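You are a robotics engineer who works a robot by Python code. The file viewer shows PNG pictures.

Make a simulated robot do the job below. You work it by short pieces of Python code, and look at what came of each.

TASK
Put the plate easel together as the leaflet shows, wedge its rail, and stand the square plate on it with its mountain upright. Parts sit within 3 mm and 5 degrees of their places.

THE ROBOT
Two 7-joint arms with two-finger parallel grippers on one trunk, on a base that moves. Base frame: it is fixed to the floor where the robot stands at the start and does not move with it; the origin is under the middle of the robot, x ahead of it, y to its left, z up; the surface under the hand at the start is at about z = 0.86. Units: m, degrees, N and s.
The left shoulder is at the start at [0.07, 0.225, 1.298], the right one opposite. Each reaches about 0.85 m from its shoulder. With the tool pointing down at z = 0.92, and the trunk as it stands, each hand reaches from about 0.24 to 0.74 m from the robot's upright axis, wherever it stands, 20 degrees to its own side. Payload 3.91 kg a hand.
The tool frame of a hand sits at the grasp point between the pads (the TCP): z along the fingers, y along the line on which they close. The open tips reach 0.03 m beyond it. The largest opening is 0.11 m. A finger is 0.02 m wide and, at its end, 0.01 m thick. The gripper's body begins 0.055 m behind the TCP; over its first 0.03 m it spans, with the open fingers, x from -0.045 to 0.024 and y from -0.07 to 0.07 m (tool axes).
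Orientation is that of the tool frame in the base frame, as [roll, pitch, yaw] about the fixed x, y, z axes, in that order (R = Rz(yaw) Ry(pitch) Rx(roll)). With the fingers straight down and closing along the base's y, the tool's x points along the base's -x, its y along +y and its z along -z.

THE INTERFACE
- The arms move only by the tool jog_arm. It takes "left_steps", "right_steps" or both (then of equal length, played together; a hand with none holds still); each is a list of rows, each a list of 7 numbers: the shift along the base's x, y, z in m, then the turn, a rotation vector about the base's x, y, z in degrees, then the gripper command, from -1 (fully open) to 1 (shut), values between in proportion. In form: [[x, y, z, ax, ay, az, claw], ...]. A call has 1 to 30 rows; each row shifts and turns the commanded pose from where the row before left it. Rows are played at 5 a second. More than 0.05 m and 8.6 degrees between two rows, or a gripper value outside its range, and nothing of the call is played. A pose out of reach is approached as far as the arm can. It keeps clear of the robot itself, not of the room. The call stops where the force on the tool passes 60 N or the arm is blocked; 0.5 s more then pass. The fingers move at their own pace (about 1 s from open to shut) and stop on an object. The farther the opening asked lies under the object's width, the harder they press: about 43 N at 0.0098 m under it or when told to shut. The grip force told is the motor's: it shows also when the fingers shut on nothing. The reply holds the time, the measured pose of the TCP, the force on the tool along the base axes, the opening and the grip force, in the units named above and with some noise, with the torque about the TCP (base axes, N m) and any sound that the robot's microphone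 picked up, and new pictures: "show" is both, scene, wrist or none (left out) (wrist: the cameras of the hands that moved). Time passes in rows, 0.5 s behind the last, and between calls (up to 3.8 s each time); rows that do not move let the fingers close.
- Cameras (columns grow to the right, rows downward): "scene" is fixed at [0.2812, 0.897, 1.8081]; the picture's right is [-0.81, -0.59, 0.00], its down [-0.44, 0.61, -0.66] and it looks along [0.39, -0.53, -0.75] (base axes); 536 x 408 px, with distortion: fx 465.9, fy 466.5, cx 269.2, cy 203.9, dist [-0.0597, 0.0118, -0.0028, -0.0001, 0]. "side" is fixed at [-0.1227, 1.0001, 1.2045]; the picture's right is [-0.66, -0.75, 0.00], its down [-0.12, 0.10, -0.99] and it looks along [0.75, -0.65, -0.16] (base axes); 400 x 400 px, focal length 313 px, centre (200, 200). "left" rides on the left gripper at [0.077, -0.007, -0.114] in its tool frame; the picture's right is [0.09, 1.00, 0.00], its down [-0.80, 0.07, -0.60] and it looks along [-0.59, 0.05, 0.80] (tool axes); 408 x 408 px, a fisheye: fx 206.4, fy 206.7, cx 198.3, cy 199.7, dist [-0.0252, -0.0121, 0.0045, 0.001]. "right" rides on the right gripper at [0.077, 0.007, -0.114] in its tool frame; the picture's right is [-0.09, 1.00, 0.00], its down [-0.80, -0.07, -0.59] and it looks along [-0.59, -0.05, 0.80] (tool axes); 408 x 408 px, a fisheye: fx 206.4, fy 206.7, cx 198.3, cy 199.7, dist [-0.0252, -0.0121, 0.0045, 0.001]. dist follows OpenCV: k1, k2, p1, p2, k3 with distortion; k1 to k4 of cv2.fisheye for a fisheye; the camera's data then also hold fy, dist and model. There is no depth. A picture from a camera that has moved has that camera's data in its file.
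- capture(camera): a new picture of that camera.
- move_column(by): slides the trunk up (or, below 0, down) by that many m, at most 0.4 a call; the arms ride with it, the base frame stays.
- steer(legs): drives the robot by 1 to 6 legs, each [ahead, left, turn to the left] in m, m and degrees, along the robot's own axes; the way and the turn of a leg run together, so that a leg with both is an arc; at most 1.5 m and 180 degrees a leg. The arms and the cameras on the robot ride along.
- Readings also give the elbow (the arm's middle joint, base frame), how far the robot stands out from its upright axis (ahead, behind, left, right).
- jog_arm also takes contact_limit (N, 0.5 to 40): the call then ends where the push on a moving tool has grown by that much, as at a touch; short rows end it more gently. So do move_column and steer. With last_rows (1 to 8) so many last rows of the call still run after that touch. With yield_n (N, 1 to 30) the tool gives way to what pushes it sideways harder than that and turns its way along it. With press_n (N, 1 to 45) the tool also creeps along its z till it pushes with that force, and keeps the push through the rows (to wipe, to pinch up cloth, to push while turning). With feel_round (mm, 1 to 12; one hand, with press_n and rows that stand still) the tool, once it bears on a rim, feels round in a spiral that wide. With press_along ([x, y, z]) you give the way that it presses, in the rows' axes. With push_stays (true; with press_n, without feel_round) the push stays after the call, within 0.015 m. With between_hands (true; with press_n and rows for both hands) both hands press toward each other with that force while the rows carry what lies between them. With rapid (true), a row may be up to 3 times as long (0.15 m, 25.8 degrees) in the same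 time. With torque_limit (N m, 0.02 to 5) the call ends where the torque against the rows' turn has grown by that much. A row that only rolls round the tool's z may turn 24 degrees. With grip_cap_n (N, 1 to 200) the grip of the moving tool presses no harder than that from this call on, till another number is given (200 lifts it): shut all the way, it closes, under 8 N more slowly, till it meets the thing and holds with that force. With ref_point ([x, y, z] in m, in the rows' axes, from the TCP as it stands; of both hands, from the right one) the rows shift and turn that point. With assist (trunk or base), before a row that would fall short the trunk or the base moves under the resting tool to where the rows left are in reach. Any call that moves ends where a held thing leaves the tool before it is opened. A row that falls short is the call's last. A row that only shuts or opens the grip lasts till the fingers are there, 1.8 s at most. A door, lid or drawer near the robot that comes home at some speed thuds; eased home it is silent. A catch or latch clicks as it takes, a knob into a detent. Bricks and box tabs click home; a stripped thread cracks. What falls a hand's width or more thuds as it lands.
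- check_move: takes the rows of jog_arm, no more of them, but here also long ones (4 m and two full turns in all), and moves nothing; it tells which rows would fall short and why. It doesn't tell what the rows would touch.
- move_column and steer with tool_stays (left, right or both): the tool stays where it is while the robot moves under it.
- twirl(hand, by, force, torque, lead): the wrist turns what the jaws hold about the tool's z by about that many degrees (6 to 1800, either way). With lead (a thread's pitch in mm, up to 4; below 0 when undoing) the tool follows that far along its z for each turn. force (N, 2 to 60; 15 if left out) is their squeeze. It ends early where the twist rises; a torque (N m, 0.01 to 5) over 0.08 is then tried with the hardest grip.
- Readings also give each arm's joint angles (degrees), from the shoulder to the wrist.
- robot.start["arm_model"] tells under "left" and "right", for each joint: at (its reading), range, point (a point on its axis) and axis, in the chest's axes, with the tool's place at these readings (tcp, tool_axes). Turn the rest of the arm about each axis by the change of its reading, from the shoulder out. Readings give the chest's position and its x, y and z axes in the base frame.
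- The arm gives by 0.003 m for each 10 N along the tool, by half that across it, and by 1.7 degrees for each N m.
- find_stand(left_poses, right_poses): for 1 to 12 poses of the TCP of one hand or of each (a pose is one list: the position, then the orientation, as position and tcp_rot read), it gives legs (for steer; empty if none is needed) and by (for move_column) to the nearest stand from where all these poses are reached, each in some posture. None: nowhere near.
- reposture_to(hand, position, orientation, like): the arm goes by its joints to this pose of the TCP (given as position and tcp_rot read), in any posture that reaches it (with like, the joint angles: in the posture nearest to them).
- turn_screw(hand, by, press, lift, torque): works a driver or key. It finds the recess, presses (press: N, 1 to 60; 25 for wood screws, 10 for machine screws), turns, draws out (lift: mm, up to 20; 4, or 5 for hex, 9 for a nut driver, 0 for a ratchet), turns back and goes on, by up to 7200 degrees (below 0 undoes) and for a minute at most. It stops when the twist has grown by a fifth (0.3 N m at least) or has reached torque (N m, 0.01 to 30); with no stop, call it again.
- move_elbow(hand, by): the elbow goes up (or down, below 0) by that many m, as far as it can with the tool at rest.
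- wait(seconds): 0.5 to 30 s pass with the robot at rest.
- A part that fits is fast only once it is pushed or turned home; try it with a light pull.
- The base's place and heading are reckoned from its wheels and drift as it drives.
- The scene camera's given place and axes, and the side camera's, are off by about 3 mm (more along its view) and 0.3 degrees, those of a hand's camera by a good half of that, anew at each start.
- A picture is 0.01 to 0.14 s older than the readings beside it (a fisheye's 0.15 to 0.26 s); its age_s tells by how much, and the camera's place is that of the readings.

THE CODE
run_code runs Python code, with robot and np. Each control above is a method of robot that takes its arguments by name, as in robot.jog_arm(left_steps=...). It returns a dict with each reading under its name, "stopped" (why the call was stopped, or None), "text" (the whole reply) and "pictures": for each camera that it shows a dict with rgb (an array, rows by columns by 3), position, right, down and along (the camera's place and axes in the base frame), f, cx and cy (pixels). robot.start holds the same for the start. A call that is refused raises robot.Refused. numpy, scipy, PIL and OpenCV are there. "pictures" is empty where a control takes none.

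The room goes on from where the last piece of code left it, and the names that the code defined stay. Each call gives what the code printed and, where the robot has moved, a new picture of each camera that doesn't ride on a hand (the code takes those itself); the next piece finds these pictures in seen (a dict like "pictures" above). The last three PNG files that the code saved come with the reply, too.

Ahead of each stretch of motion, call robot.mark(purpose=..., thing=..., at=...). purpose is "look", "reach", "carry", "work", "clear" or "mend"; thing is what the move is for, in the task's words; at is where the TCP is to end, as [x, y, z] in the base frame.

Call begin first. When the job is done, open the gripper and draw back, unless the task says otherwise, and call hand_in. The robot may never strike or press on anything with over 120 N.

Request:
begin()

```text
The code runs in /workdir/runs/start0.
t: 0.0
left_position: [0.4406, 0.2203, 1.1417]
left_tcp_rot: [-179.9, 0.0, 180.0]
left_contact_force: [-0.4, 0.0, 0.3]
left_torque: [-0.02, 0.04, 0.01]
left_finger_gap: 0.1099
left_finger_force: 0.1
left_joint angles: [128.1, 48.4, -115.9, 113.4, -83.8, 23.7, 150.7]
left_elbow: [0.2431, 0.4393, 1.4211]
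right_position: [0.4962, -0.144, 1.1958]
right_tcp_rot: [-179.9, 0.1, 180.0]
right_contact_force: [-0.5, 0.0, -0.2]
right_torque: [0.01, -0.02, -0.01]
right_finger_gap: 0.11
right_finger_force: 0.0
right_joint angles: [129.6, 28.9, -114.6, 95.0, -83.7, 33.4, 150.4]
right_elbow: [0.2835, -0.3517, 1.4647]
trunk travel left (down, up): [-0.793, 0.147]
robot x, y, heading: [0.001, 0.0005, -0.1]
stands out: [0.547, 0.265, 0.513, 0.429]
chest position: [0.0056, 0.0004, 1.2978]
chest axes: [[1.0, 0.0, -0.0041], [0.0, 1.0, -0.0005], [0.0041, 0.0005, 1.0]]
at 0 s; pictures: scene, side
```

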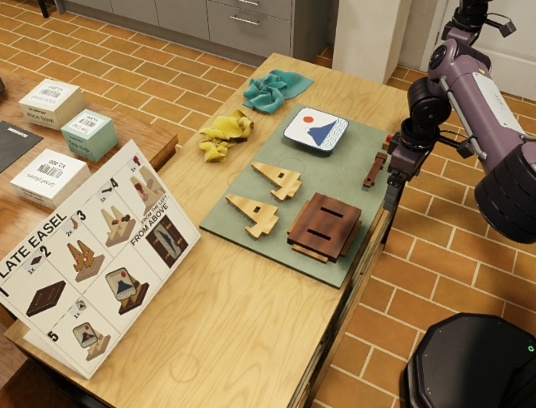

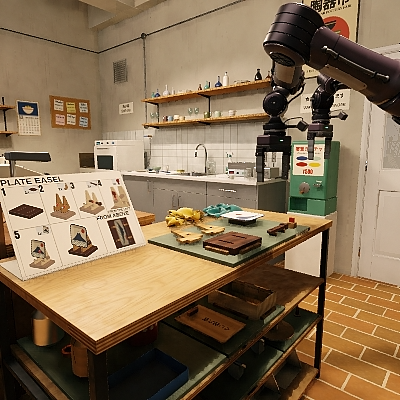

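```python
from PIL import Image
import cv2, json
print(robot.start.keys())
print(robot.start['arm_model'])
P={}
for c in ['scene','side','left','right']:
    r=robot.capture(camera=c)
    p=r['pictures'][c]; P[c]=p
    print(c,{k:v for k,v in p.items() if k!='rgb'})
def save(img,name,s=2,box=None):
    im=Image.fromarray(img)
    if box: im=im.crop(box)
    im=im.resize((int(im.width*s),int(im.height*s)),Image.LANCZOS); im.save(name)
save(P['scene']['rgb'],'sc.png',3)
save(P['left']['rgb'],'l.png',3)
save(P['right']['rgb'],'r.png',3)
```

```text
dict_keys(['stopped', 'text', 't', 'left_position', 'left_tcp_rot', 'left_contact_force', 'left_torque', 'left_finger_gap', 'left_finger_force', 'left_joint angles', 'left_elbow', 'right_position', 'right_tcp_rot', 'right_contact_force', 'right_torque', 'right_finger_gap', 'right_finger_force', 'right_joint angles', 'right_elbow', 'trunk travel left (down, up)', 'robot x, y, heading', 'stands out', 'chest position', 'chest axes', 'pictures', 'arm_model'])
{'left': {'at': [128.1, 48.35, -115.88, 113.39, -83.82, 23.71, 150.69], 'range': [[-66.0, 170.0], [-23.0, 147.0], [-147.0, 147.0], [2.0, 144.0], [-84.0, 84.0], [-115.0, 115.0], [-172.0, 172.0]], 'point': [[0.0646, 0.1544, 0.0005], [0.0646, 0.2244, 0.0006], [0.1115, 0.2916, 0.0377], [0.2369, 0.4366, 0.1258], [0.4026, 0.2046, 0.1068], [0.4294, 0.2194, 0.0383], [0.4298, 0.2195, -0.0167]], 'axis': [[0.0, -1.0, -0.0005], [-0.6204, -0.0004, 0.7843], [-0.5212, -0.7471, -0.4126], [0.3023, 0.2905, -0.9079], [-0.7952, -0.4483, -0.4083], [-0.49, 0.8717, -0.0029], [-0.0073, -0.0008, 1.0]], 'slides': [False, False, False, False, False, False, False], 'tcp': [0.4308, 0.2196, -0.1517], 'tool_axes': [[-1.0, -0.0006, -0.0073], [-0.0006, 1.0, 0.0008], [0.0073, 0.0008, -1.0]]}, 'right': {'at': [129.62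, 28.86, -114.61, 94.96, -83.75, 33.39, 150.42], 'range': [[-66.0, 170.0], [-23.0, 147.0], [-147.0, 147.0], [2.0, 144.0], [-84.0, 84.0], [-115.0, 115.0], [-172.0, 172.0]], 'point': [[0.0646, -0.1556, 0.0004], [0.0646, -0.2256, 0.0004], [0.1251, -0.2691, 0.0509], [0.2784, -0.3546, 0.1679], [0.4477, -0.1248, 0.1544], [0.4841, -0.1452, 0.092], [0.4845, -0.1451, 0.037]], 'axis': [[0.0, -1.0, -0.0005], [0.6409, 0.0004, -0.7676], [0.6723, -0.4829, 0.5611], [-0.4283, 0.3644, 0.8269], [0.722, -0.4123, 0.5557], [0.4935, 0.8697, 0.004], [0.0075, 0.0004, -1.0]], 'slides': [False, False, False, False, False, False, False], 'tcp': [0.4855, -0.1451, -0.098], 'tool_axes': [[-1.0, -0.0001, -0.0075], [-0.0001, 1.0, 0.0004], [0.0075, 0.0004, -1.0]]}}
scene {'position': array([0.2812, 0.897 , 1.8081]), 'right': array([-0.8087, -0.5883,  0.    ]), 'down': array([-0.4436,  0.6097, -0.6569]), 'along': array([ 0.3864, -0.5312, -0.754 ]), 'f': 465.9, 'cx': 269.2, 'cy': 203.9, 'fy': 466.5, 'dist': array([-0.0597,  0.0118, -0.0028, -0.0001,  0.    ]), 'model': 'radial', 'age_s': 0.091}
side {'position': array([-0.1227,  1.0001,  1.2045]), 'right': array([-0.6559, -0.7548,  0.    ]), 'down': array([-0.1208,  0.105 , -0.9871]), 'along': array([ 0.7451, -0.6475, -0.16  ]), 'f': 313.2, 'cx': 200.0, 'cy': 200.0, 'age_s': 0.09}
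left {'position': array([0.3641, 0.2133, 1.2558]), 'right': array([-0.0871,  0.9962, -0.0014]), 'down': array([0.8014, 0.0709, 0.5939]), 'along': array([ 0.5917,  0.0506, -0.8045]), 'f': 206.4, 'cx': 198.3, 'cy': 199.7, 'fy': 206.7, 'dist': array([-0.0252, -0.0121,  0.0045,  0.001 ]), 'model': 'fisheye', 'age_s': 0.18}
right {'position': array([ 0.4193, -0.1387,  1.3096]), 'right': array([ 0.0863,  0.9962, -0.0017]), 'down': array([ 0.8014, -0.0685,  0.5941]), 'along': array([ 0.5918, -0.0526, -0.8043]), 'f': 206.4, 'cx': 198.3, 'cy': 199.7, 'fy': 206.7, 'dist': array([-0.0252, -0.0121,  0.0045,  0.001 ]), 'model': 'fisheye', 'age_s': 0.224}
at 0 s; pictures: sc.png, l.png, r.png
```

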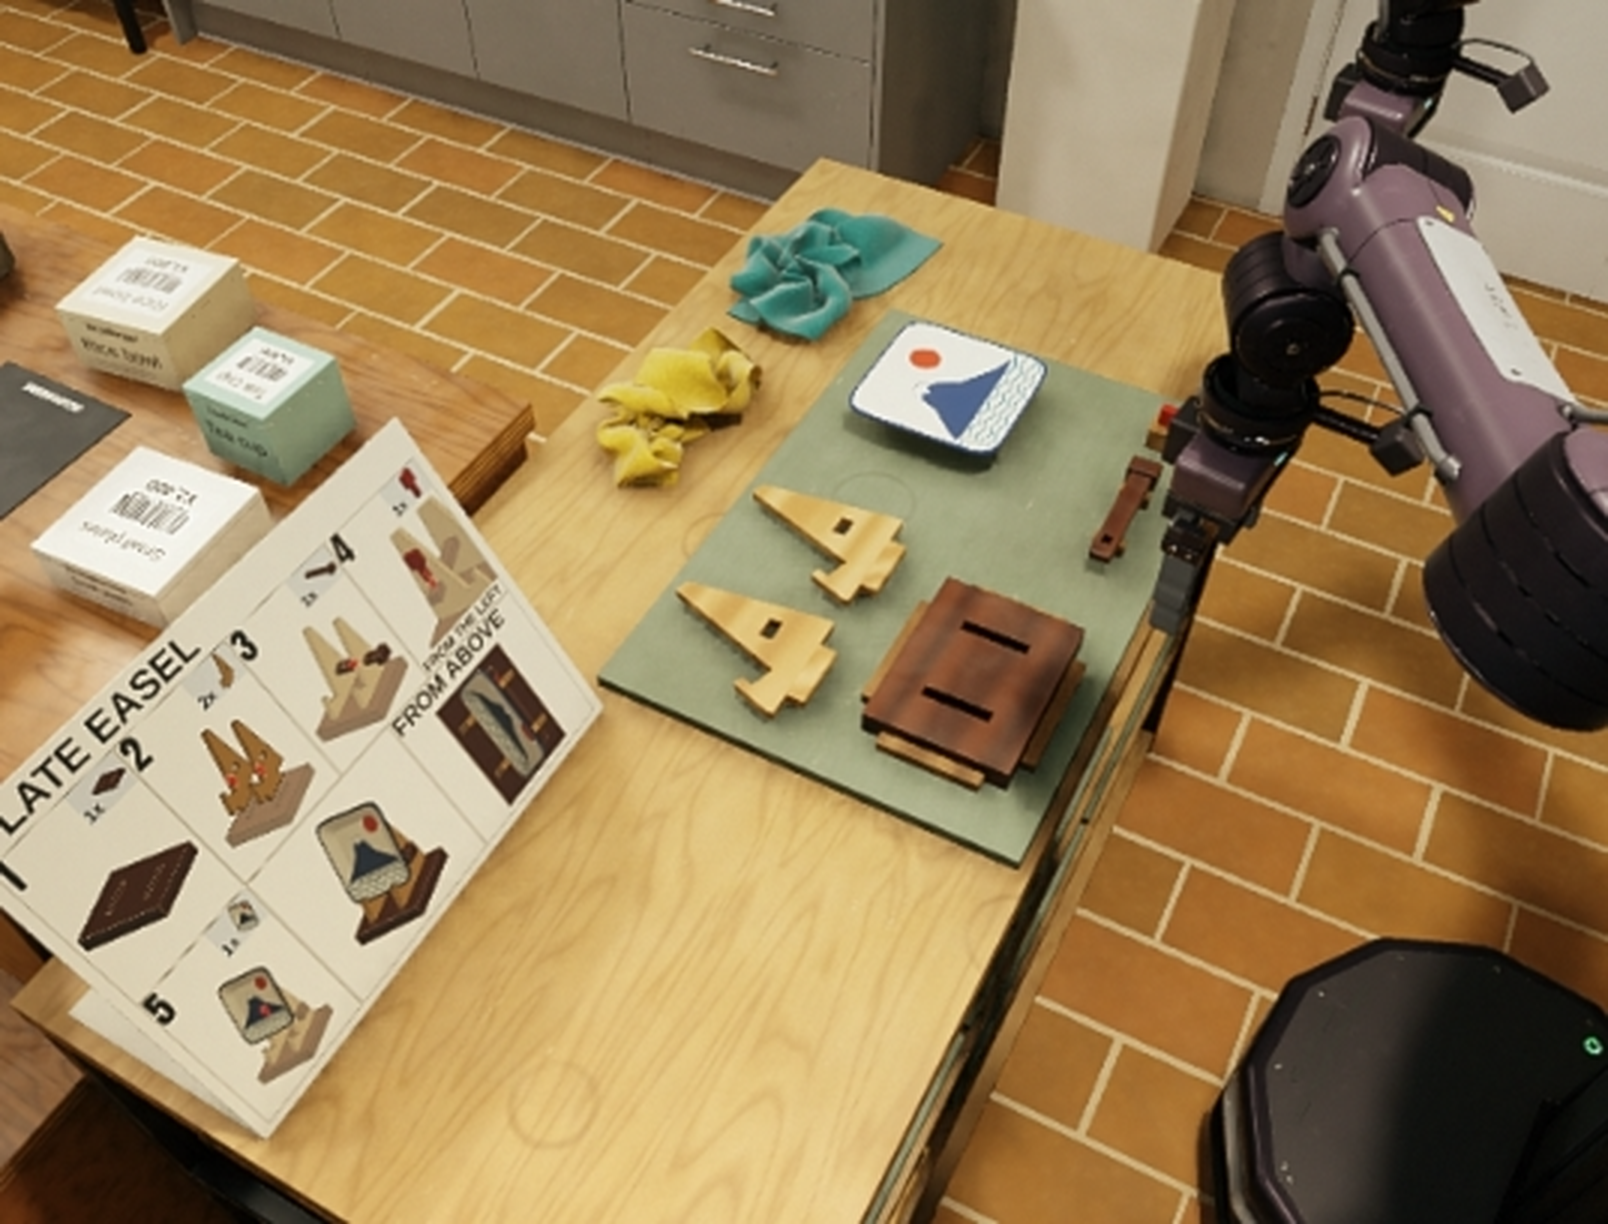

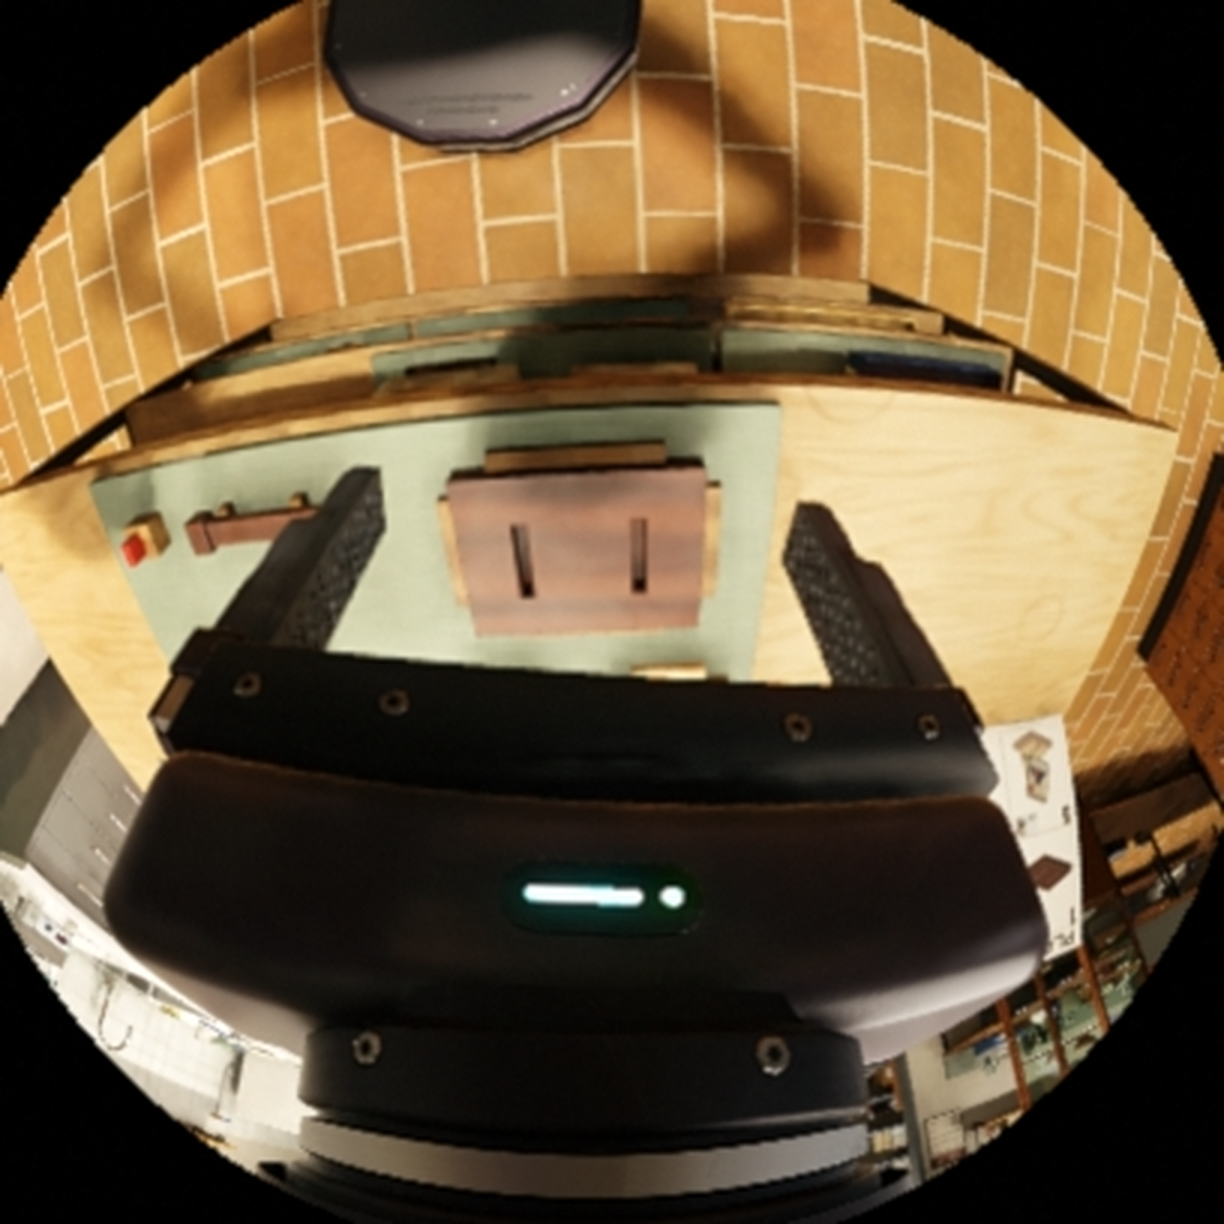

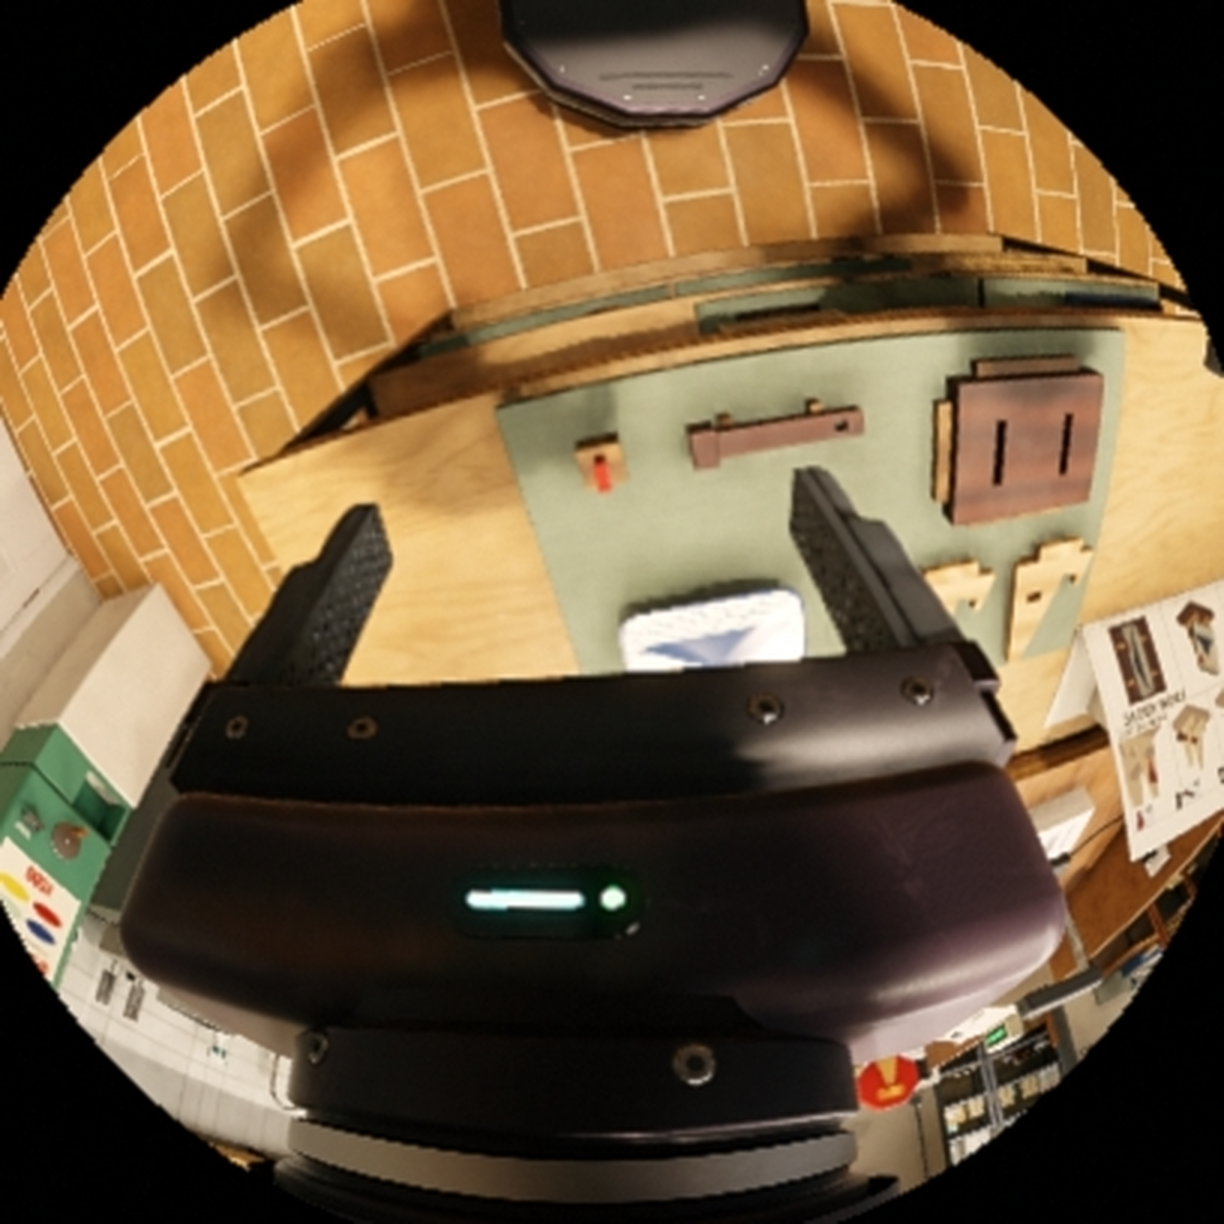

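```python
def avg(c,n=8):
    ims=[]
    for i in range(n):
        p=robot.capture(camera=c)['pictures'][c]; ims.append(p['rgb'].astype(float))
    p=dict(p); p['rgb']=np.clip(np.mean(ims,0)+.5,0,255).astype(np.uint8); return p
for c in ['scene','side','left','right']: P[c]=avg(c)
P0=dict(P)
def warp(img,src,w,h):
    H=cv2.getPerspectiveTransform(np.float32(src),np.float32([[0,0],[w,0],[w,h],[0,h]]))
    return cv2.warpPerspective(img,H,(w,h),flags=cv2.INTER_LANCZOS4)
a=warp(P['scene']['rgb'],[[-22,273],[133,138],[202,237],[89,380]],1500,1060)
Image.fromarray(a).save('a.png')
b=warp(P['side']['rgb'],[[-5,177],[121,170],[148,244],[25,280]],1500,1060)
Image.fromarray(b).save('b.png')
save(P['side']['rgb'],'c.png',8,(150,190,320,280))
```

```text
at 0 s; pictures: a.png, b.png, c.png
```

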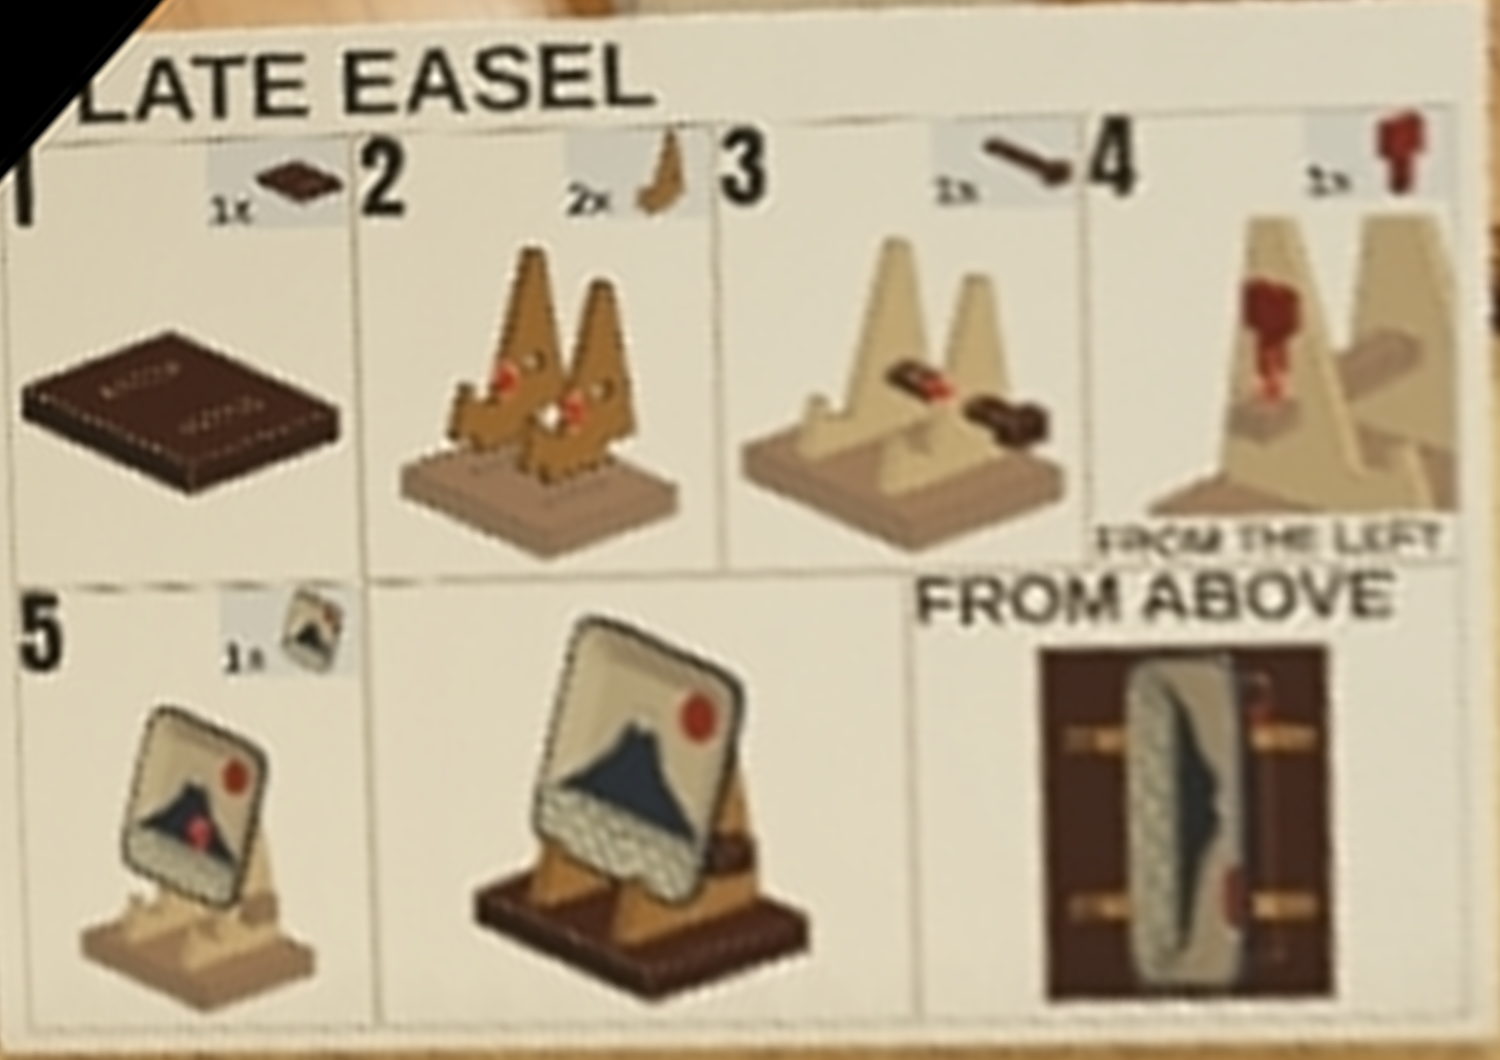

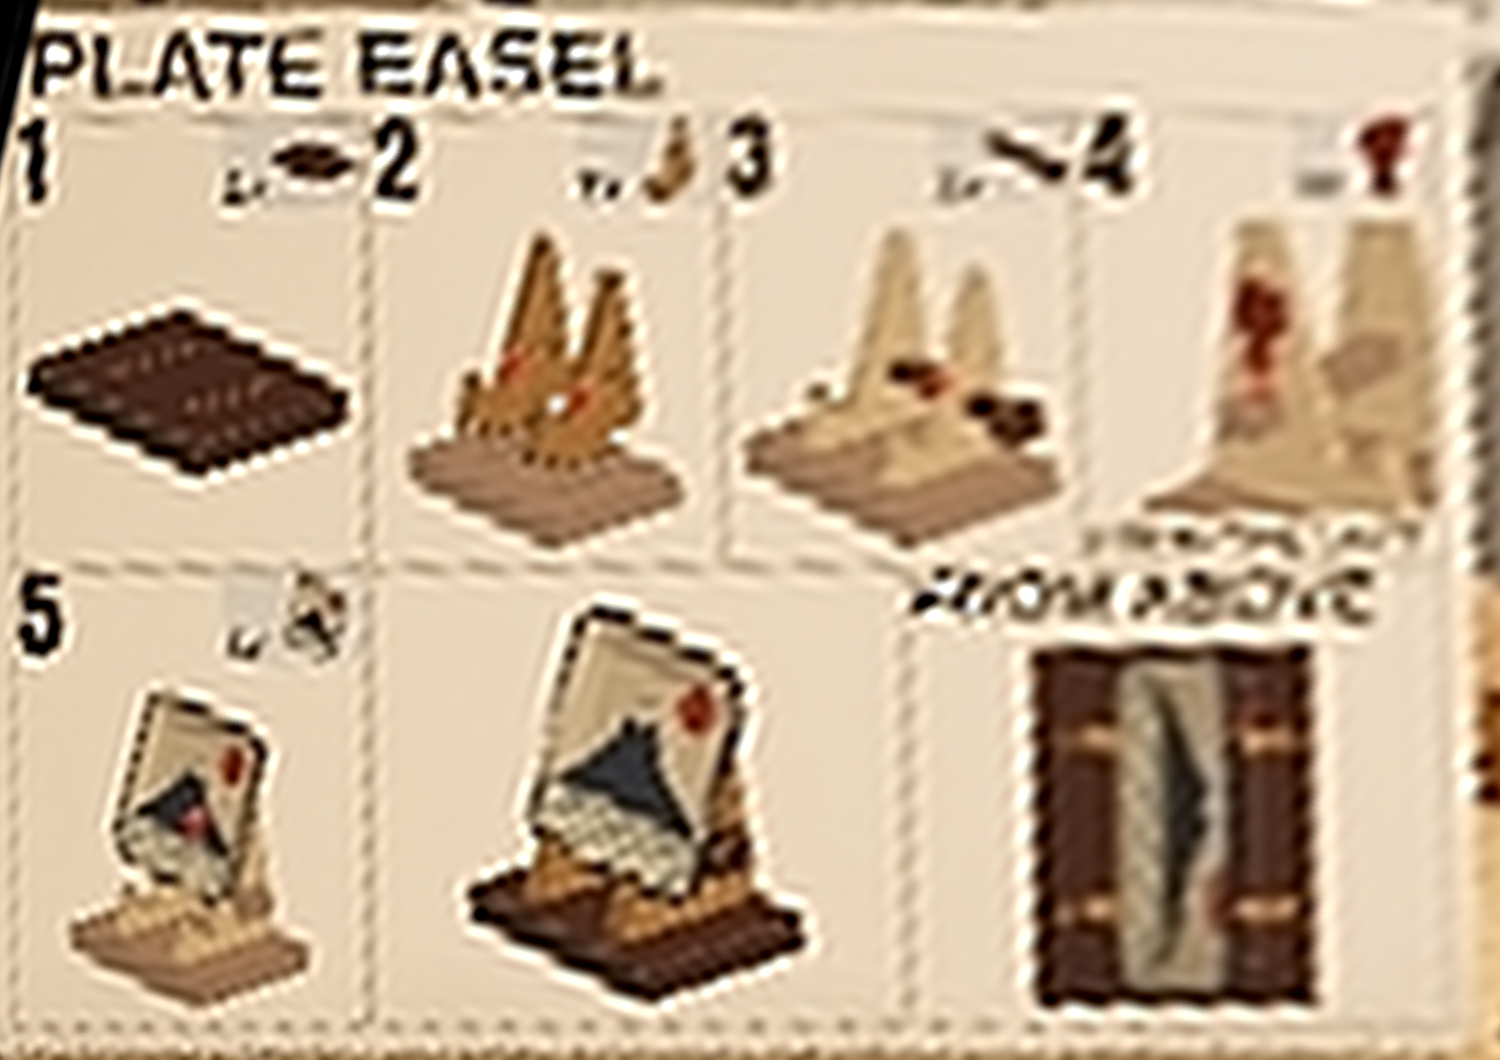

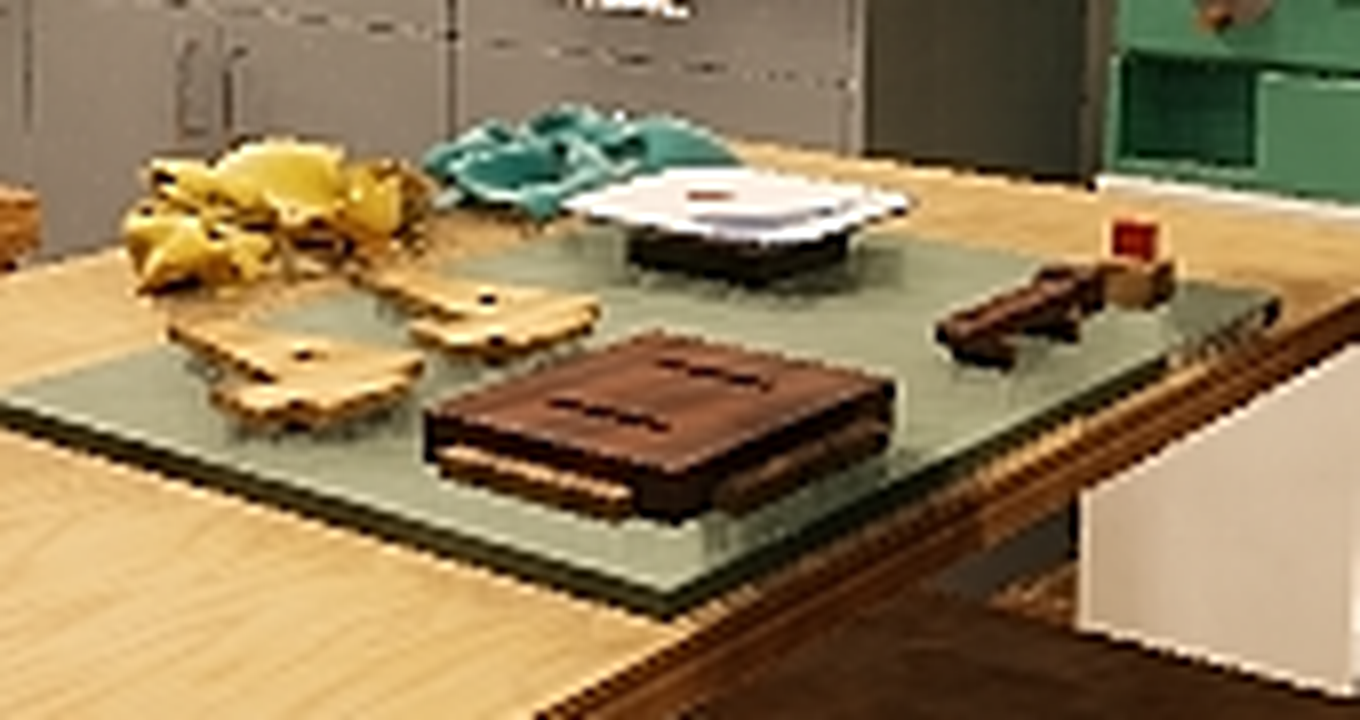

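```python
from scipy.spatial.transform import Rotation as Rot
from PIL import ImageDraw
def camR(p): return np.array([p['right'],p['down'],p['along']],float)
def proj(p,X):
    X=np.asarray(X,float); sh=X.shape[:-1]
    Y=(X.reshape(-1,3)-p['position'])@camR(p).T
    fx=p['f']; fy=p.get('fy',fx); m=p.get('model')
    if m=='fisheye':
        r=np.hypot(Y[:,0],Y[:,1]); th=np.arctan2(r,Y[:,2]); k=p['dist']
        td=th*(1+k[0]*th**2+k[1]*th**4+k[2]*th**6+k[3]*th**8)
        x=Y[:,0]/np.maximum(r,1e-12)*td; y=Y[:,1]/np.maximum(r,1e-12)*td
    else:
        x=Y[:,0]/Y[:,2]; y=Y[:,1]/Y[:,2]
        if m=='radial':
            k1,k2,p1,p2,k3=p['dist']; r2=x*x+y*y; g=1+k1*r2+k2*r2**2+k3*r2**3
            x,y=x*g+2*p1*x*y+p2*(r2+2*x*x), y*g+p1*(r2+2*y*y)+2*p2*x*y
    return np.stack([fx*x+p['cx'],fy*y+p['cy']],-1).reshape(sh+(2,))
def ray(p,uv):
    fx=p['f']; fy=p.get('fy',fx); m=p.get('model')
    x=(uv[0]-p['cx'])/fx; y=(uv[1]-p['cy'])/fy
    if m=='fisheye':
        td=np.hypot(x,y); th=td; k=p['dist']
        for i in range(20): th=td/(1+k[0]*th**2+k[1]*th**4+k[2]*th**6+k[3]*th**8)
        d=np.array([x/td*np.sin(th),y/td*np.sin(th),np.cos(th)])
    else:
        if m=='radial':
            K=np.array([[fx,0,p['cx']],[0,fy,p['cy']],[0,0,1]])
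            x,y=cv2.undistortPoints(np.array([[uv]],float),K,np.array(p['dist']))[0,0]
        d=np.array([x,y,1.])
    d=camR(p).T@d; return d/np.linalg.norm(d)
def onz(p,uv,z):
    d=ray(p,uv); return p['position']+d*(z-p['position'][2])/d[2]
def tri(obs):
    A=np.zeros((3,3)); b=np.zeros(3)
    for p,uv in obs:
        d=ray(p,uv); M=np.eye(3)-np.outer(d,d); A+=M; b+=M@p['position']
    X=np.linalg.solve(A,b); return X,[np.round(proj(p,X)-uv,1) for p,uv in obs]
def planeview(p,o,eu,ev,ur,vr,res=0.0003,grid=0.01,lab=True):
    # image: columns along eu, rows along ev
    us=np.arange(ur[0],ur[1],res*np.sign(ur[1]-ur[0])); vs=np.arange(vr[0],vr[1],res*np.sign(vr[1]-vr[0]))
    U,V=np.meshgrid(us,vs); X=np.array(o)+U[...,None]*np.array(eu)+V[...,None]*np.array(ev)
    uv=proj(p,X).astype(np.float32)
    im=cv2.remap(p['rgb'],uv[...,0],uv[...,1],cv2.INTER_CUBIC)
    im=Image.fromarray(im); d=ImageDraw.Draw(im,'RGBA')
    if grid:
        for g in np.arange(np.ceil(min(ur)/grid),max(ur)/grid):
            c=abs(g*grid-ur[0])/res; d.line([(c,0),(c,im.height)],fill=(0,255,255,70)); d.text((c+2,2),'%d'%round(g*grid*1000),fill=(0,0,255,255))
        for g in np.arange(np.ceil(min(vr)/grid),max(vr)/grid):
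            c=abs(g*grid-vr[0])/res; d.line([(0,c),(im.width,c)],fill=(0,255,255,70)); d.text((2,c+2),'%d'%round(g*grid*1000),fill=(0,0,255,255))
    return im
def ortho(p,z,xr,yr,res=0.0003,grid=0.01):
    # top view: up=+x, left=+y
    return planeview(p,[0,0,z],[0,1,0],[1,0,0],(yr[1],yr[0]),(xr[1],xr[0]),res,grid)
def crop(p,box,s=10,grid=10):
    x0,y0,x1,y1=box
    M=np.float32([[s,0,-x0*s],[0,s,-y0*s]])
    im=Image.fromarray(cv2.warpAffine(p['rgb'],M,(int((x1-x0)*s),int((y1-y0)*s)),flags=cv2.INTER_CUBIC)); d=ImageDraw.Draw(im,'RGBA')
    if grid:
      for g in range(int(np.ceil(x0/grid))*grid,int(x1),grid):
        d.line([((g-x0)*s,0),((g-x0)*s,im.height)],fill=(0,255,255,60)); d.text(((g-x0)*s+2,2),str(g),fill=(0,0,255,255))
      for g in range(int(np.ceil(y0/grid))*grid,int(y1),grid):
        d.line([(0,(g-y0)*s),(im.width,(g-y0)*s)],fill=(0,255,255,60)); d.text((2,(g-y0)*s+2),str(g),fill=(0,0,255,255))
    return im
def hcat(ims):
    W=sum(i.width for i in ims); H=max(i.height for i in ims); o=Image.new('RGB',(W,H)); x=0
    for i in ims: o.paste(i,(x,0)); x+=i.width
    return o
def vcat(ims):
    W=max(i.width for i in ims); H=sum(i.height for i in ims); o=Image.new('RGB',(W,H)); x=0
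    for i in ims: o.paste(i,(0,x)); x+=i.height
    return o
crop(P['scene'],(220,150,370,270)).save('a.png')
crop(P['left'],(135,130,255,230)).save('b.png')
crop(P['right'],(280,110,390,230)).save('c.png')
```

```text
at 0 s; pictures: a.png, b.png, c.png
```

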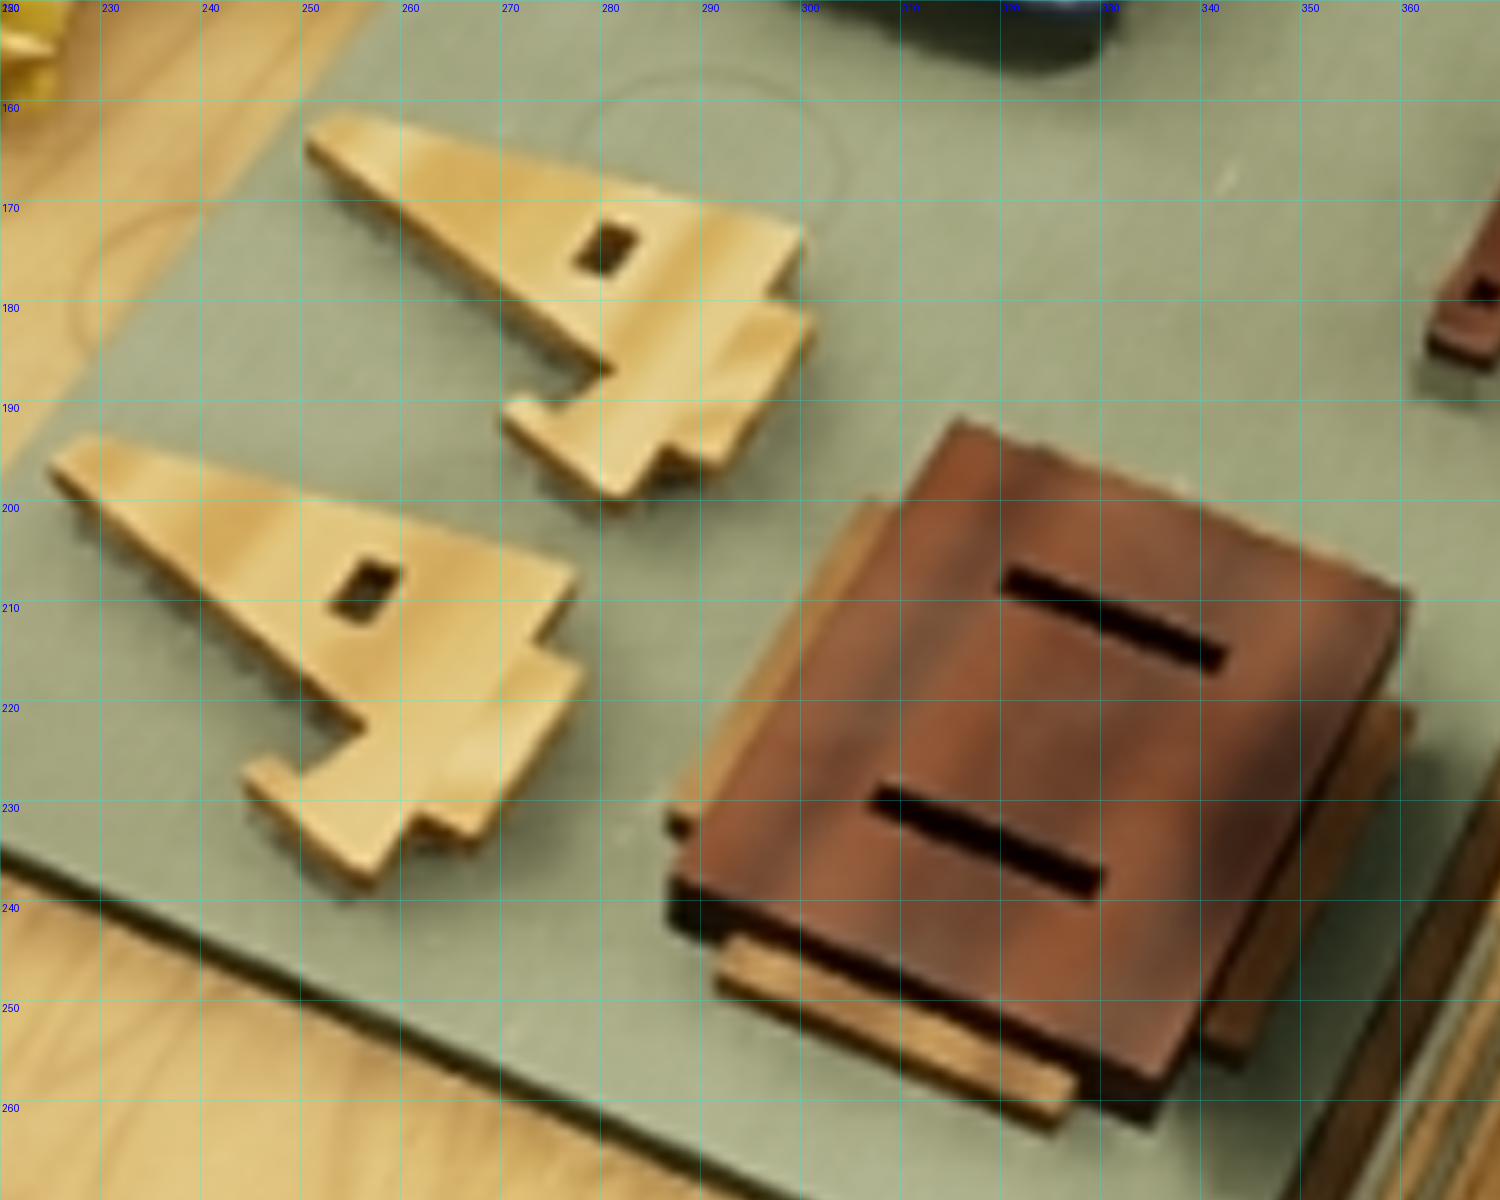

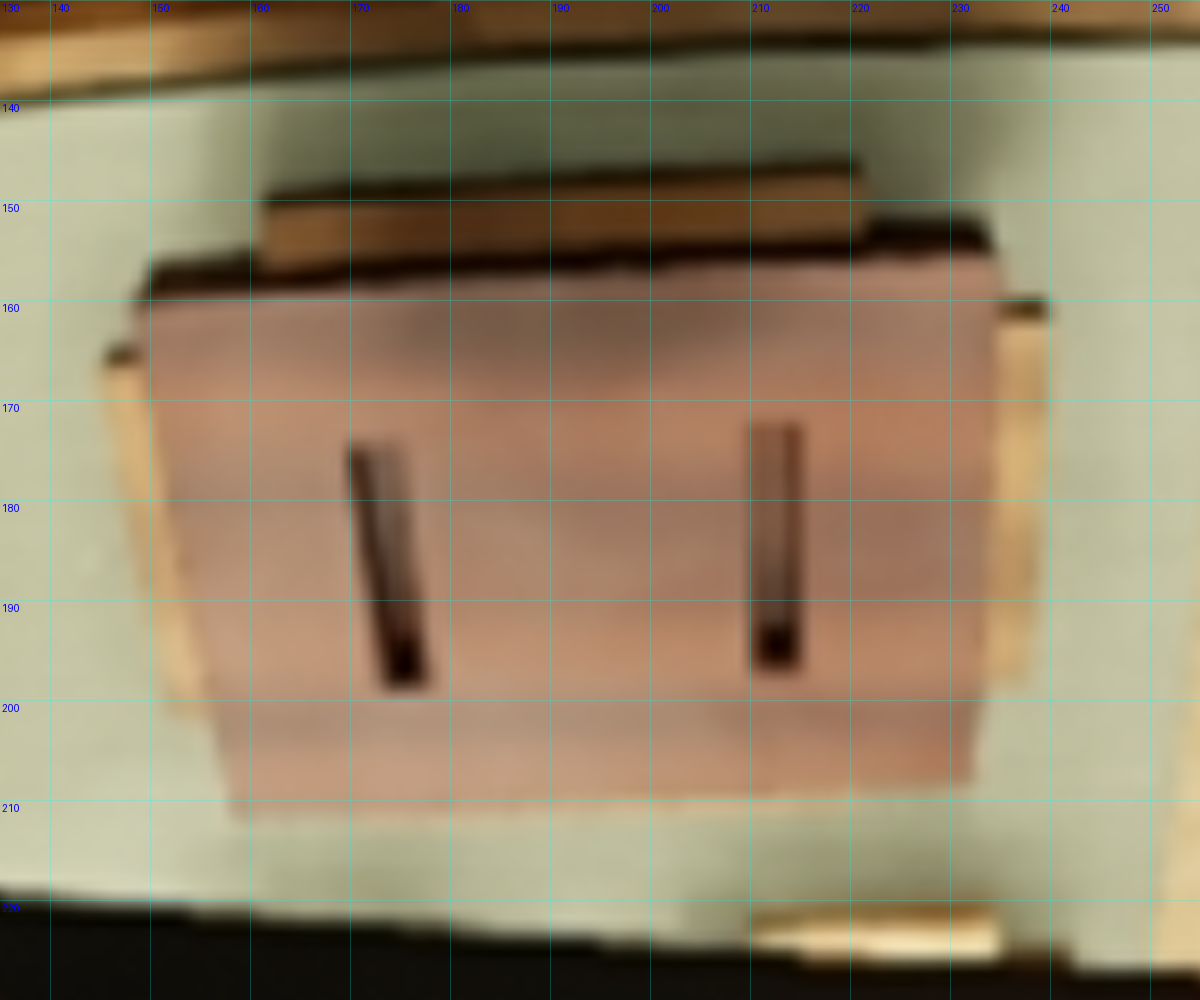

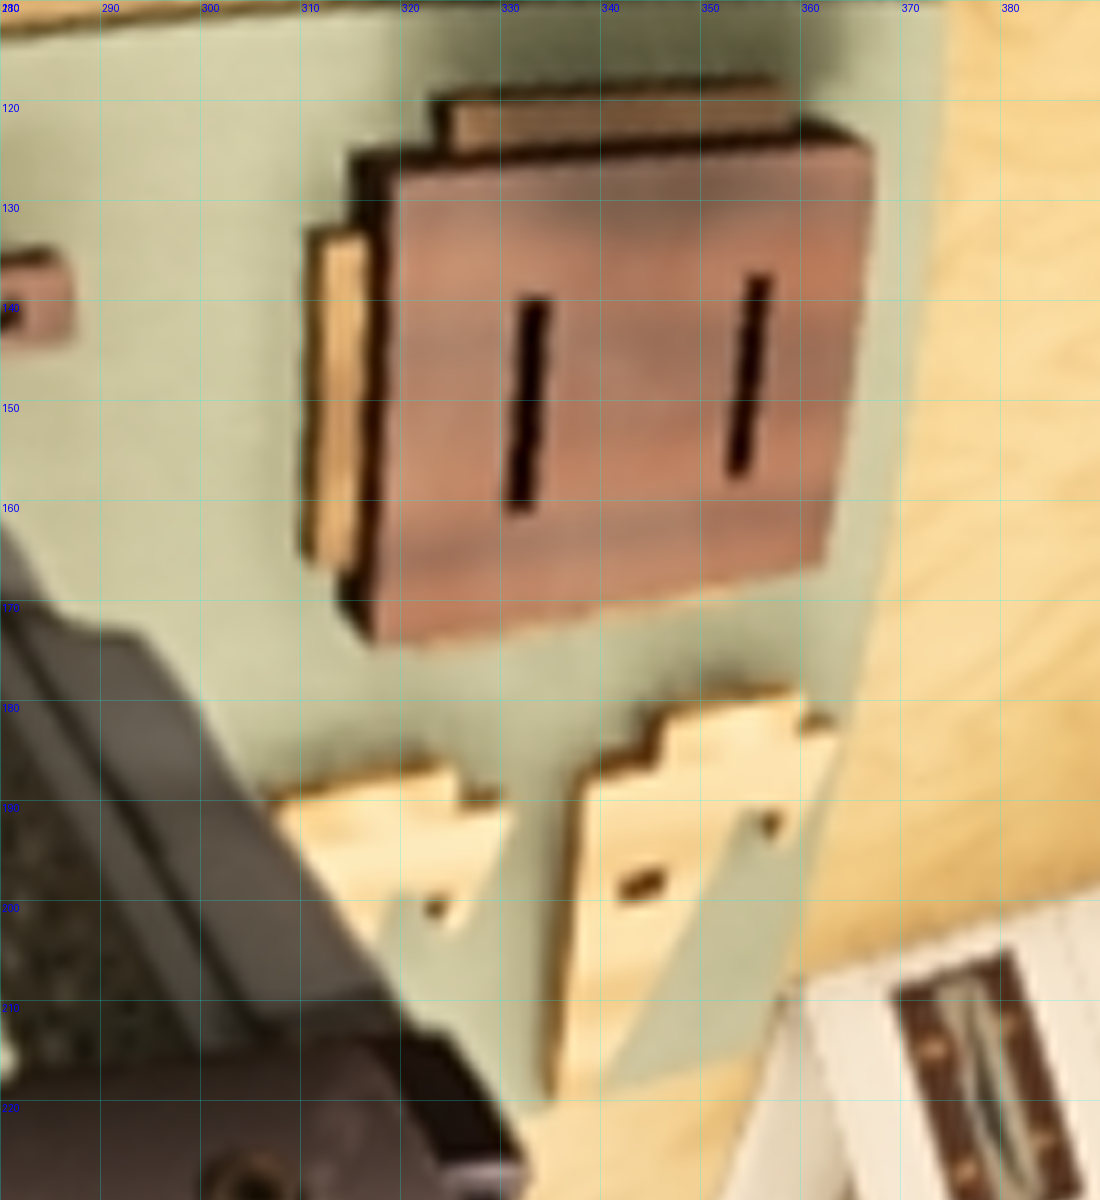

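```python
S,D,L,R_=P['scene'],P['side'],P['left'],P['right']
def sd(x,y): return (150+x/8-.5+1/16,190+y/8-.5+1/16)
pts={
'base near-left':[(S,(336,257.8)),(L,(234.8,155.3)),(R_,(367.2,124.5)),(D,sd(675,472))],
'base near-right':[(S,(361,209.3)),(L,(148.3,160.5)),(R_,(319.2,127.3)),(D,sd(895,378))],
'base far-left':[(S,(287,237)),(L,(232.2,208.5)),(R_,(362.2,166.5)),(D,sd(425,410))],
'base far-right':[(S,(315.8,191.7)),(L,(158,212.3)),(R_,(317.5,175)),(D,sd(655,332))],
'slotL near':[(S,(329.9,238.7)),(L,(212.5,172.2)),(R_,(356.2,137.3))],
'slotL far':[(S,(307.2,229.4)),(L,(212.6,197.4)),(R_,(353.6,157.8))],
'slotR near':[(S,(342.3,216.3)),(L,(172.3,174.2)),(R_,(333.6,139.7))],
'slotR far':[(S,(320.3,207.6)),(L,(175.8,199.1)),(R_,(331.8,161.2))],
'upL hole':[(S,(256.5,209)),(R_,(344.2,198.7)),(D,sd(308,356))],
'upL back':[(S,(277.6,206.7)),(R_,(338.8,188.2))],
'upL ten1':[(S,(278.3,216.7)),(R_,(346.3,181.7))],
'upL ten2':[(S,(267.3,233.5)),(R_,(360.6,179.3))],
'upL toe':[(S,(256.7,237.5)),(R_,(364,183))],
'upR ten2':[(S,(291.7,196.3)),(R_,(326,186.7))],
'upR toe':[(S,(282,199.8)),(R_,(331.5,190.5))],
}
for k,o in pts.items():
    X,e=tri(o); print(k,np.round(X,4),e)
crop(P['right'],(180,120,300,235)).save('a.png')
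crop(P['scene'],(275,95,405,195)).save('b.png')
crop(P['left'],(25,145,135,215)).save('c.png')
```

```text
base near-left [0.52   0.2977 0.8952] [array([0.6, 0.4]), array([0.4, 1.1]), array([0.2, 0.7]), array([0.7, 0.5])]
base near-right [0.5439 0.1304 0.8966] [array([0.9, 0.3]), array([0.2, 0.8]), array([0.4, 1.2]), array([0.5, 0.5])]
base far-left [0.6483 0.316  0.8956] [array([0.6, 0.6]), array([0.5, 0.5]), array([-0.1,  0.8]), array([0.4, 0.3])]
base far-right [0.6722 0.1484 0.897 ] [array([0.2, 0.4]), array([0.8, 0.1]), array([-0.3,  0.7]), array([ 0.5, -0.1])]
slotL near [0.5597 0.2589 0.8964] [array([0.9, 0.6]), array([0.3, 0.6]), array([-0.2,  0.5])]
slotL far [0.6206 0.267  0.8959] [array([0.8, 0.5]), array([0.4, 0.3]), array([-0.2,  0.6])]
slotR near [0.5715 0.1791 0.8959] [array([0.8, 0.5]), array([0.3, 0.6]), array([-0.2,  0.4])]
slotR far [0.6321 0.1876 0.8959] [array([0.7, 0.6]), array([0.2, 0.3]), array([-0.2,  0.6])]
upL hole [0.7655 0.2861 0.8906] [array([0.2, 0.9]), array([-0. ,  0.8]), array([ 0.3, -0. ])]
upL back [0.7247 0.247  0.8905] [array([0.7, 0.9]), array([-0.1,  1. ])]
upL ten1 [0.7044 0.2721 0.8888] [array([0.8, 1. ]), array([-0.1,  1.1])]
upL ten2 [0.6956 0.3328 0.8906] [array([0.6, 0.7]), array([-0. ,  0.7])]
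upL toe [0.7102 0.3574 0.8896] [array([0.5, 0.6]), array([-0. ,  0.6])]
upR ten2 [0.7164 0.1948 0.8901] [array([0.6, 0.8]), array([-0.1,  0.9])]
upR toe [0.7304 0.2201 0.8902] [array([0.5, 0.7]), array([-0.1,  0.7])]
at 0 s; pictures: a.png, b.png, c.png
```

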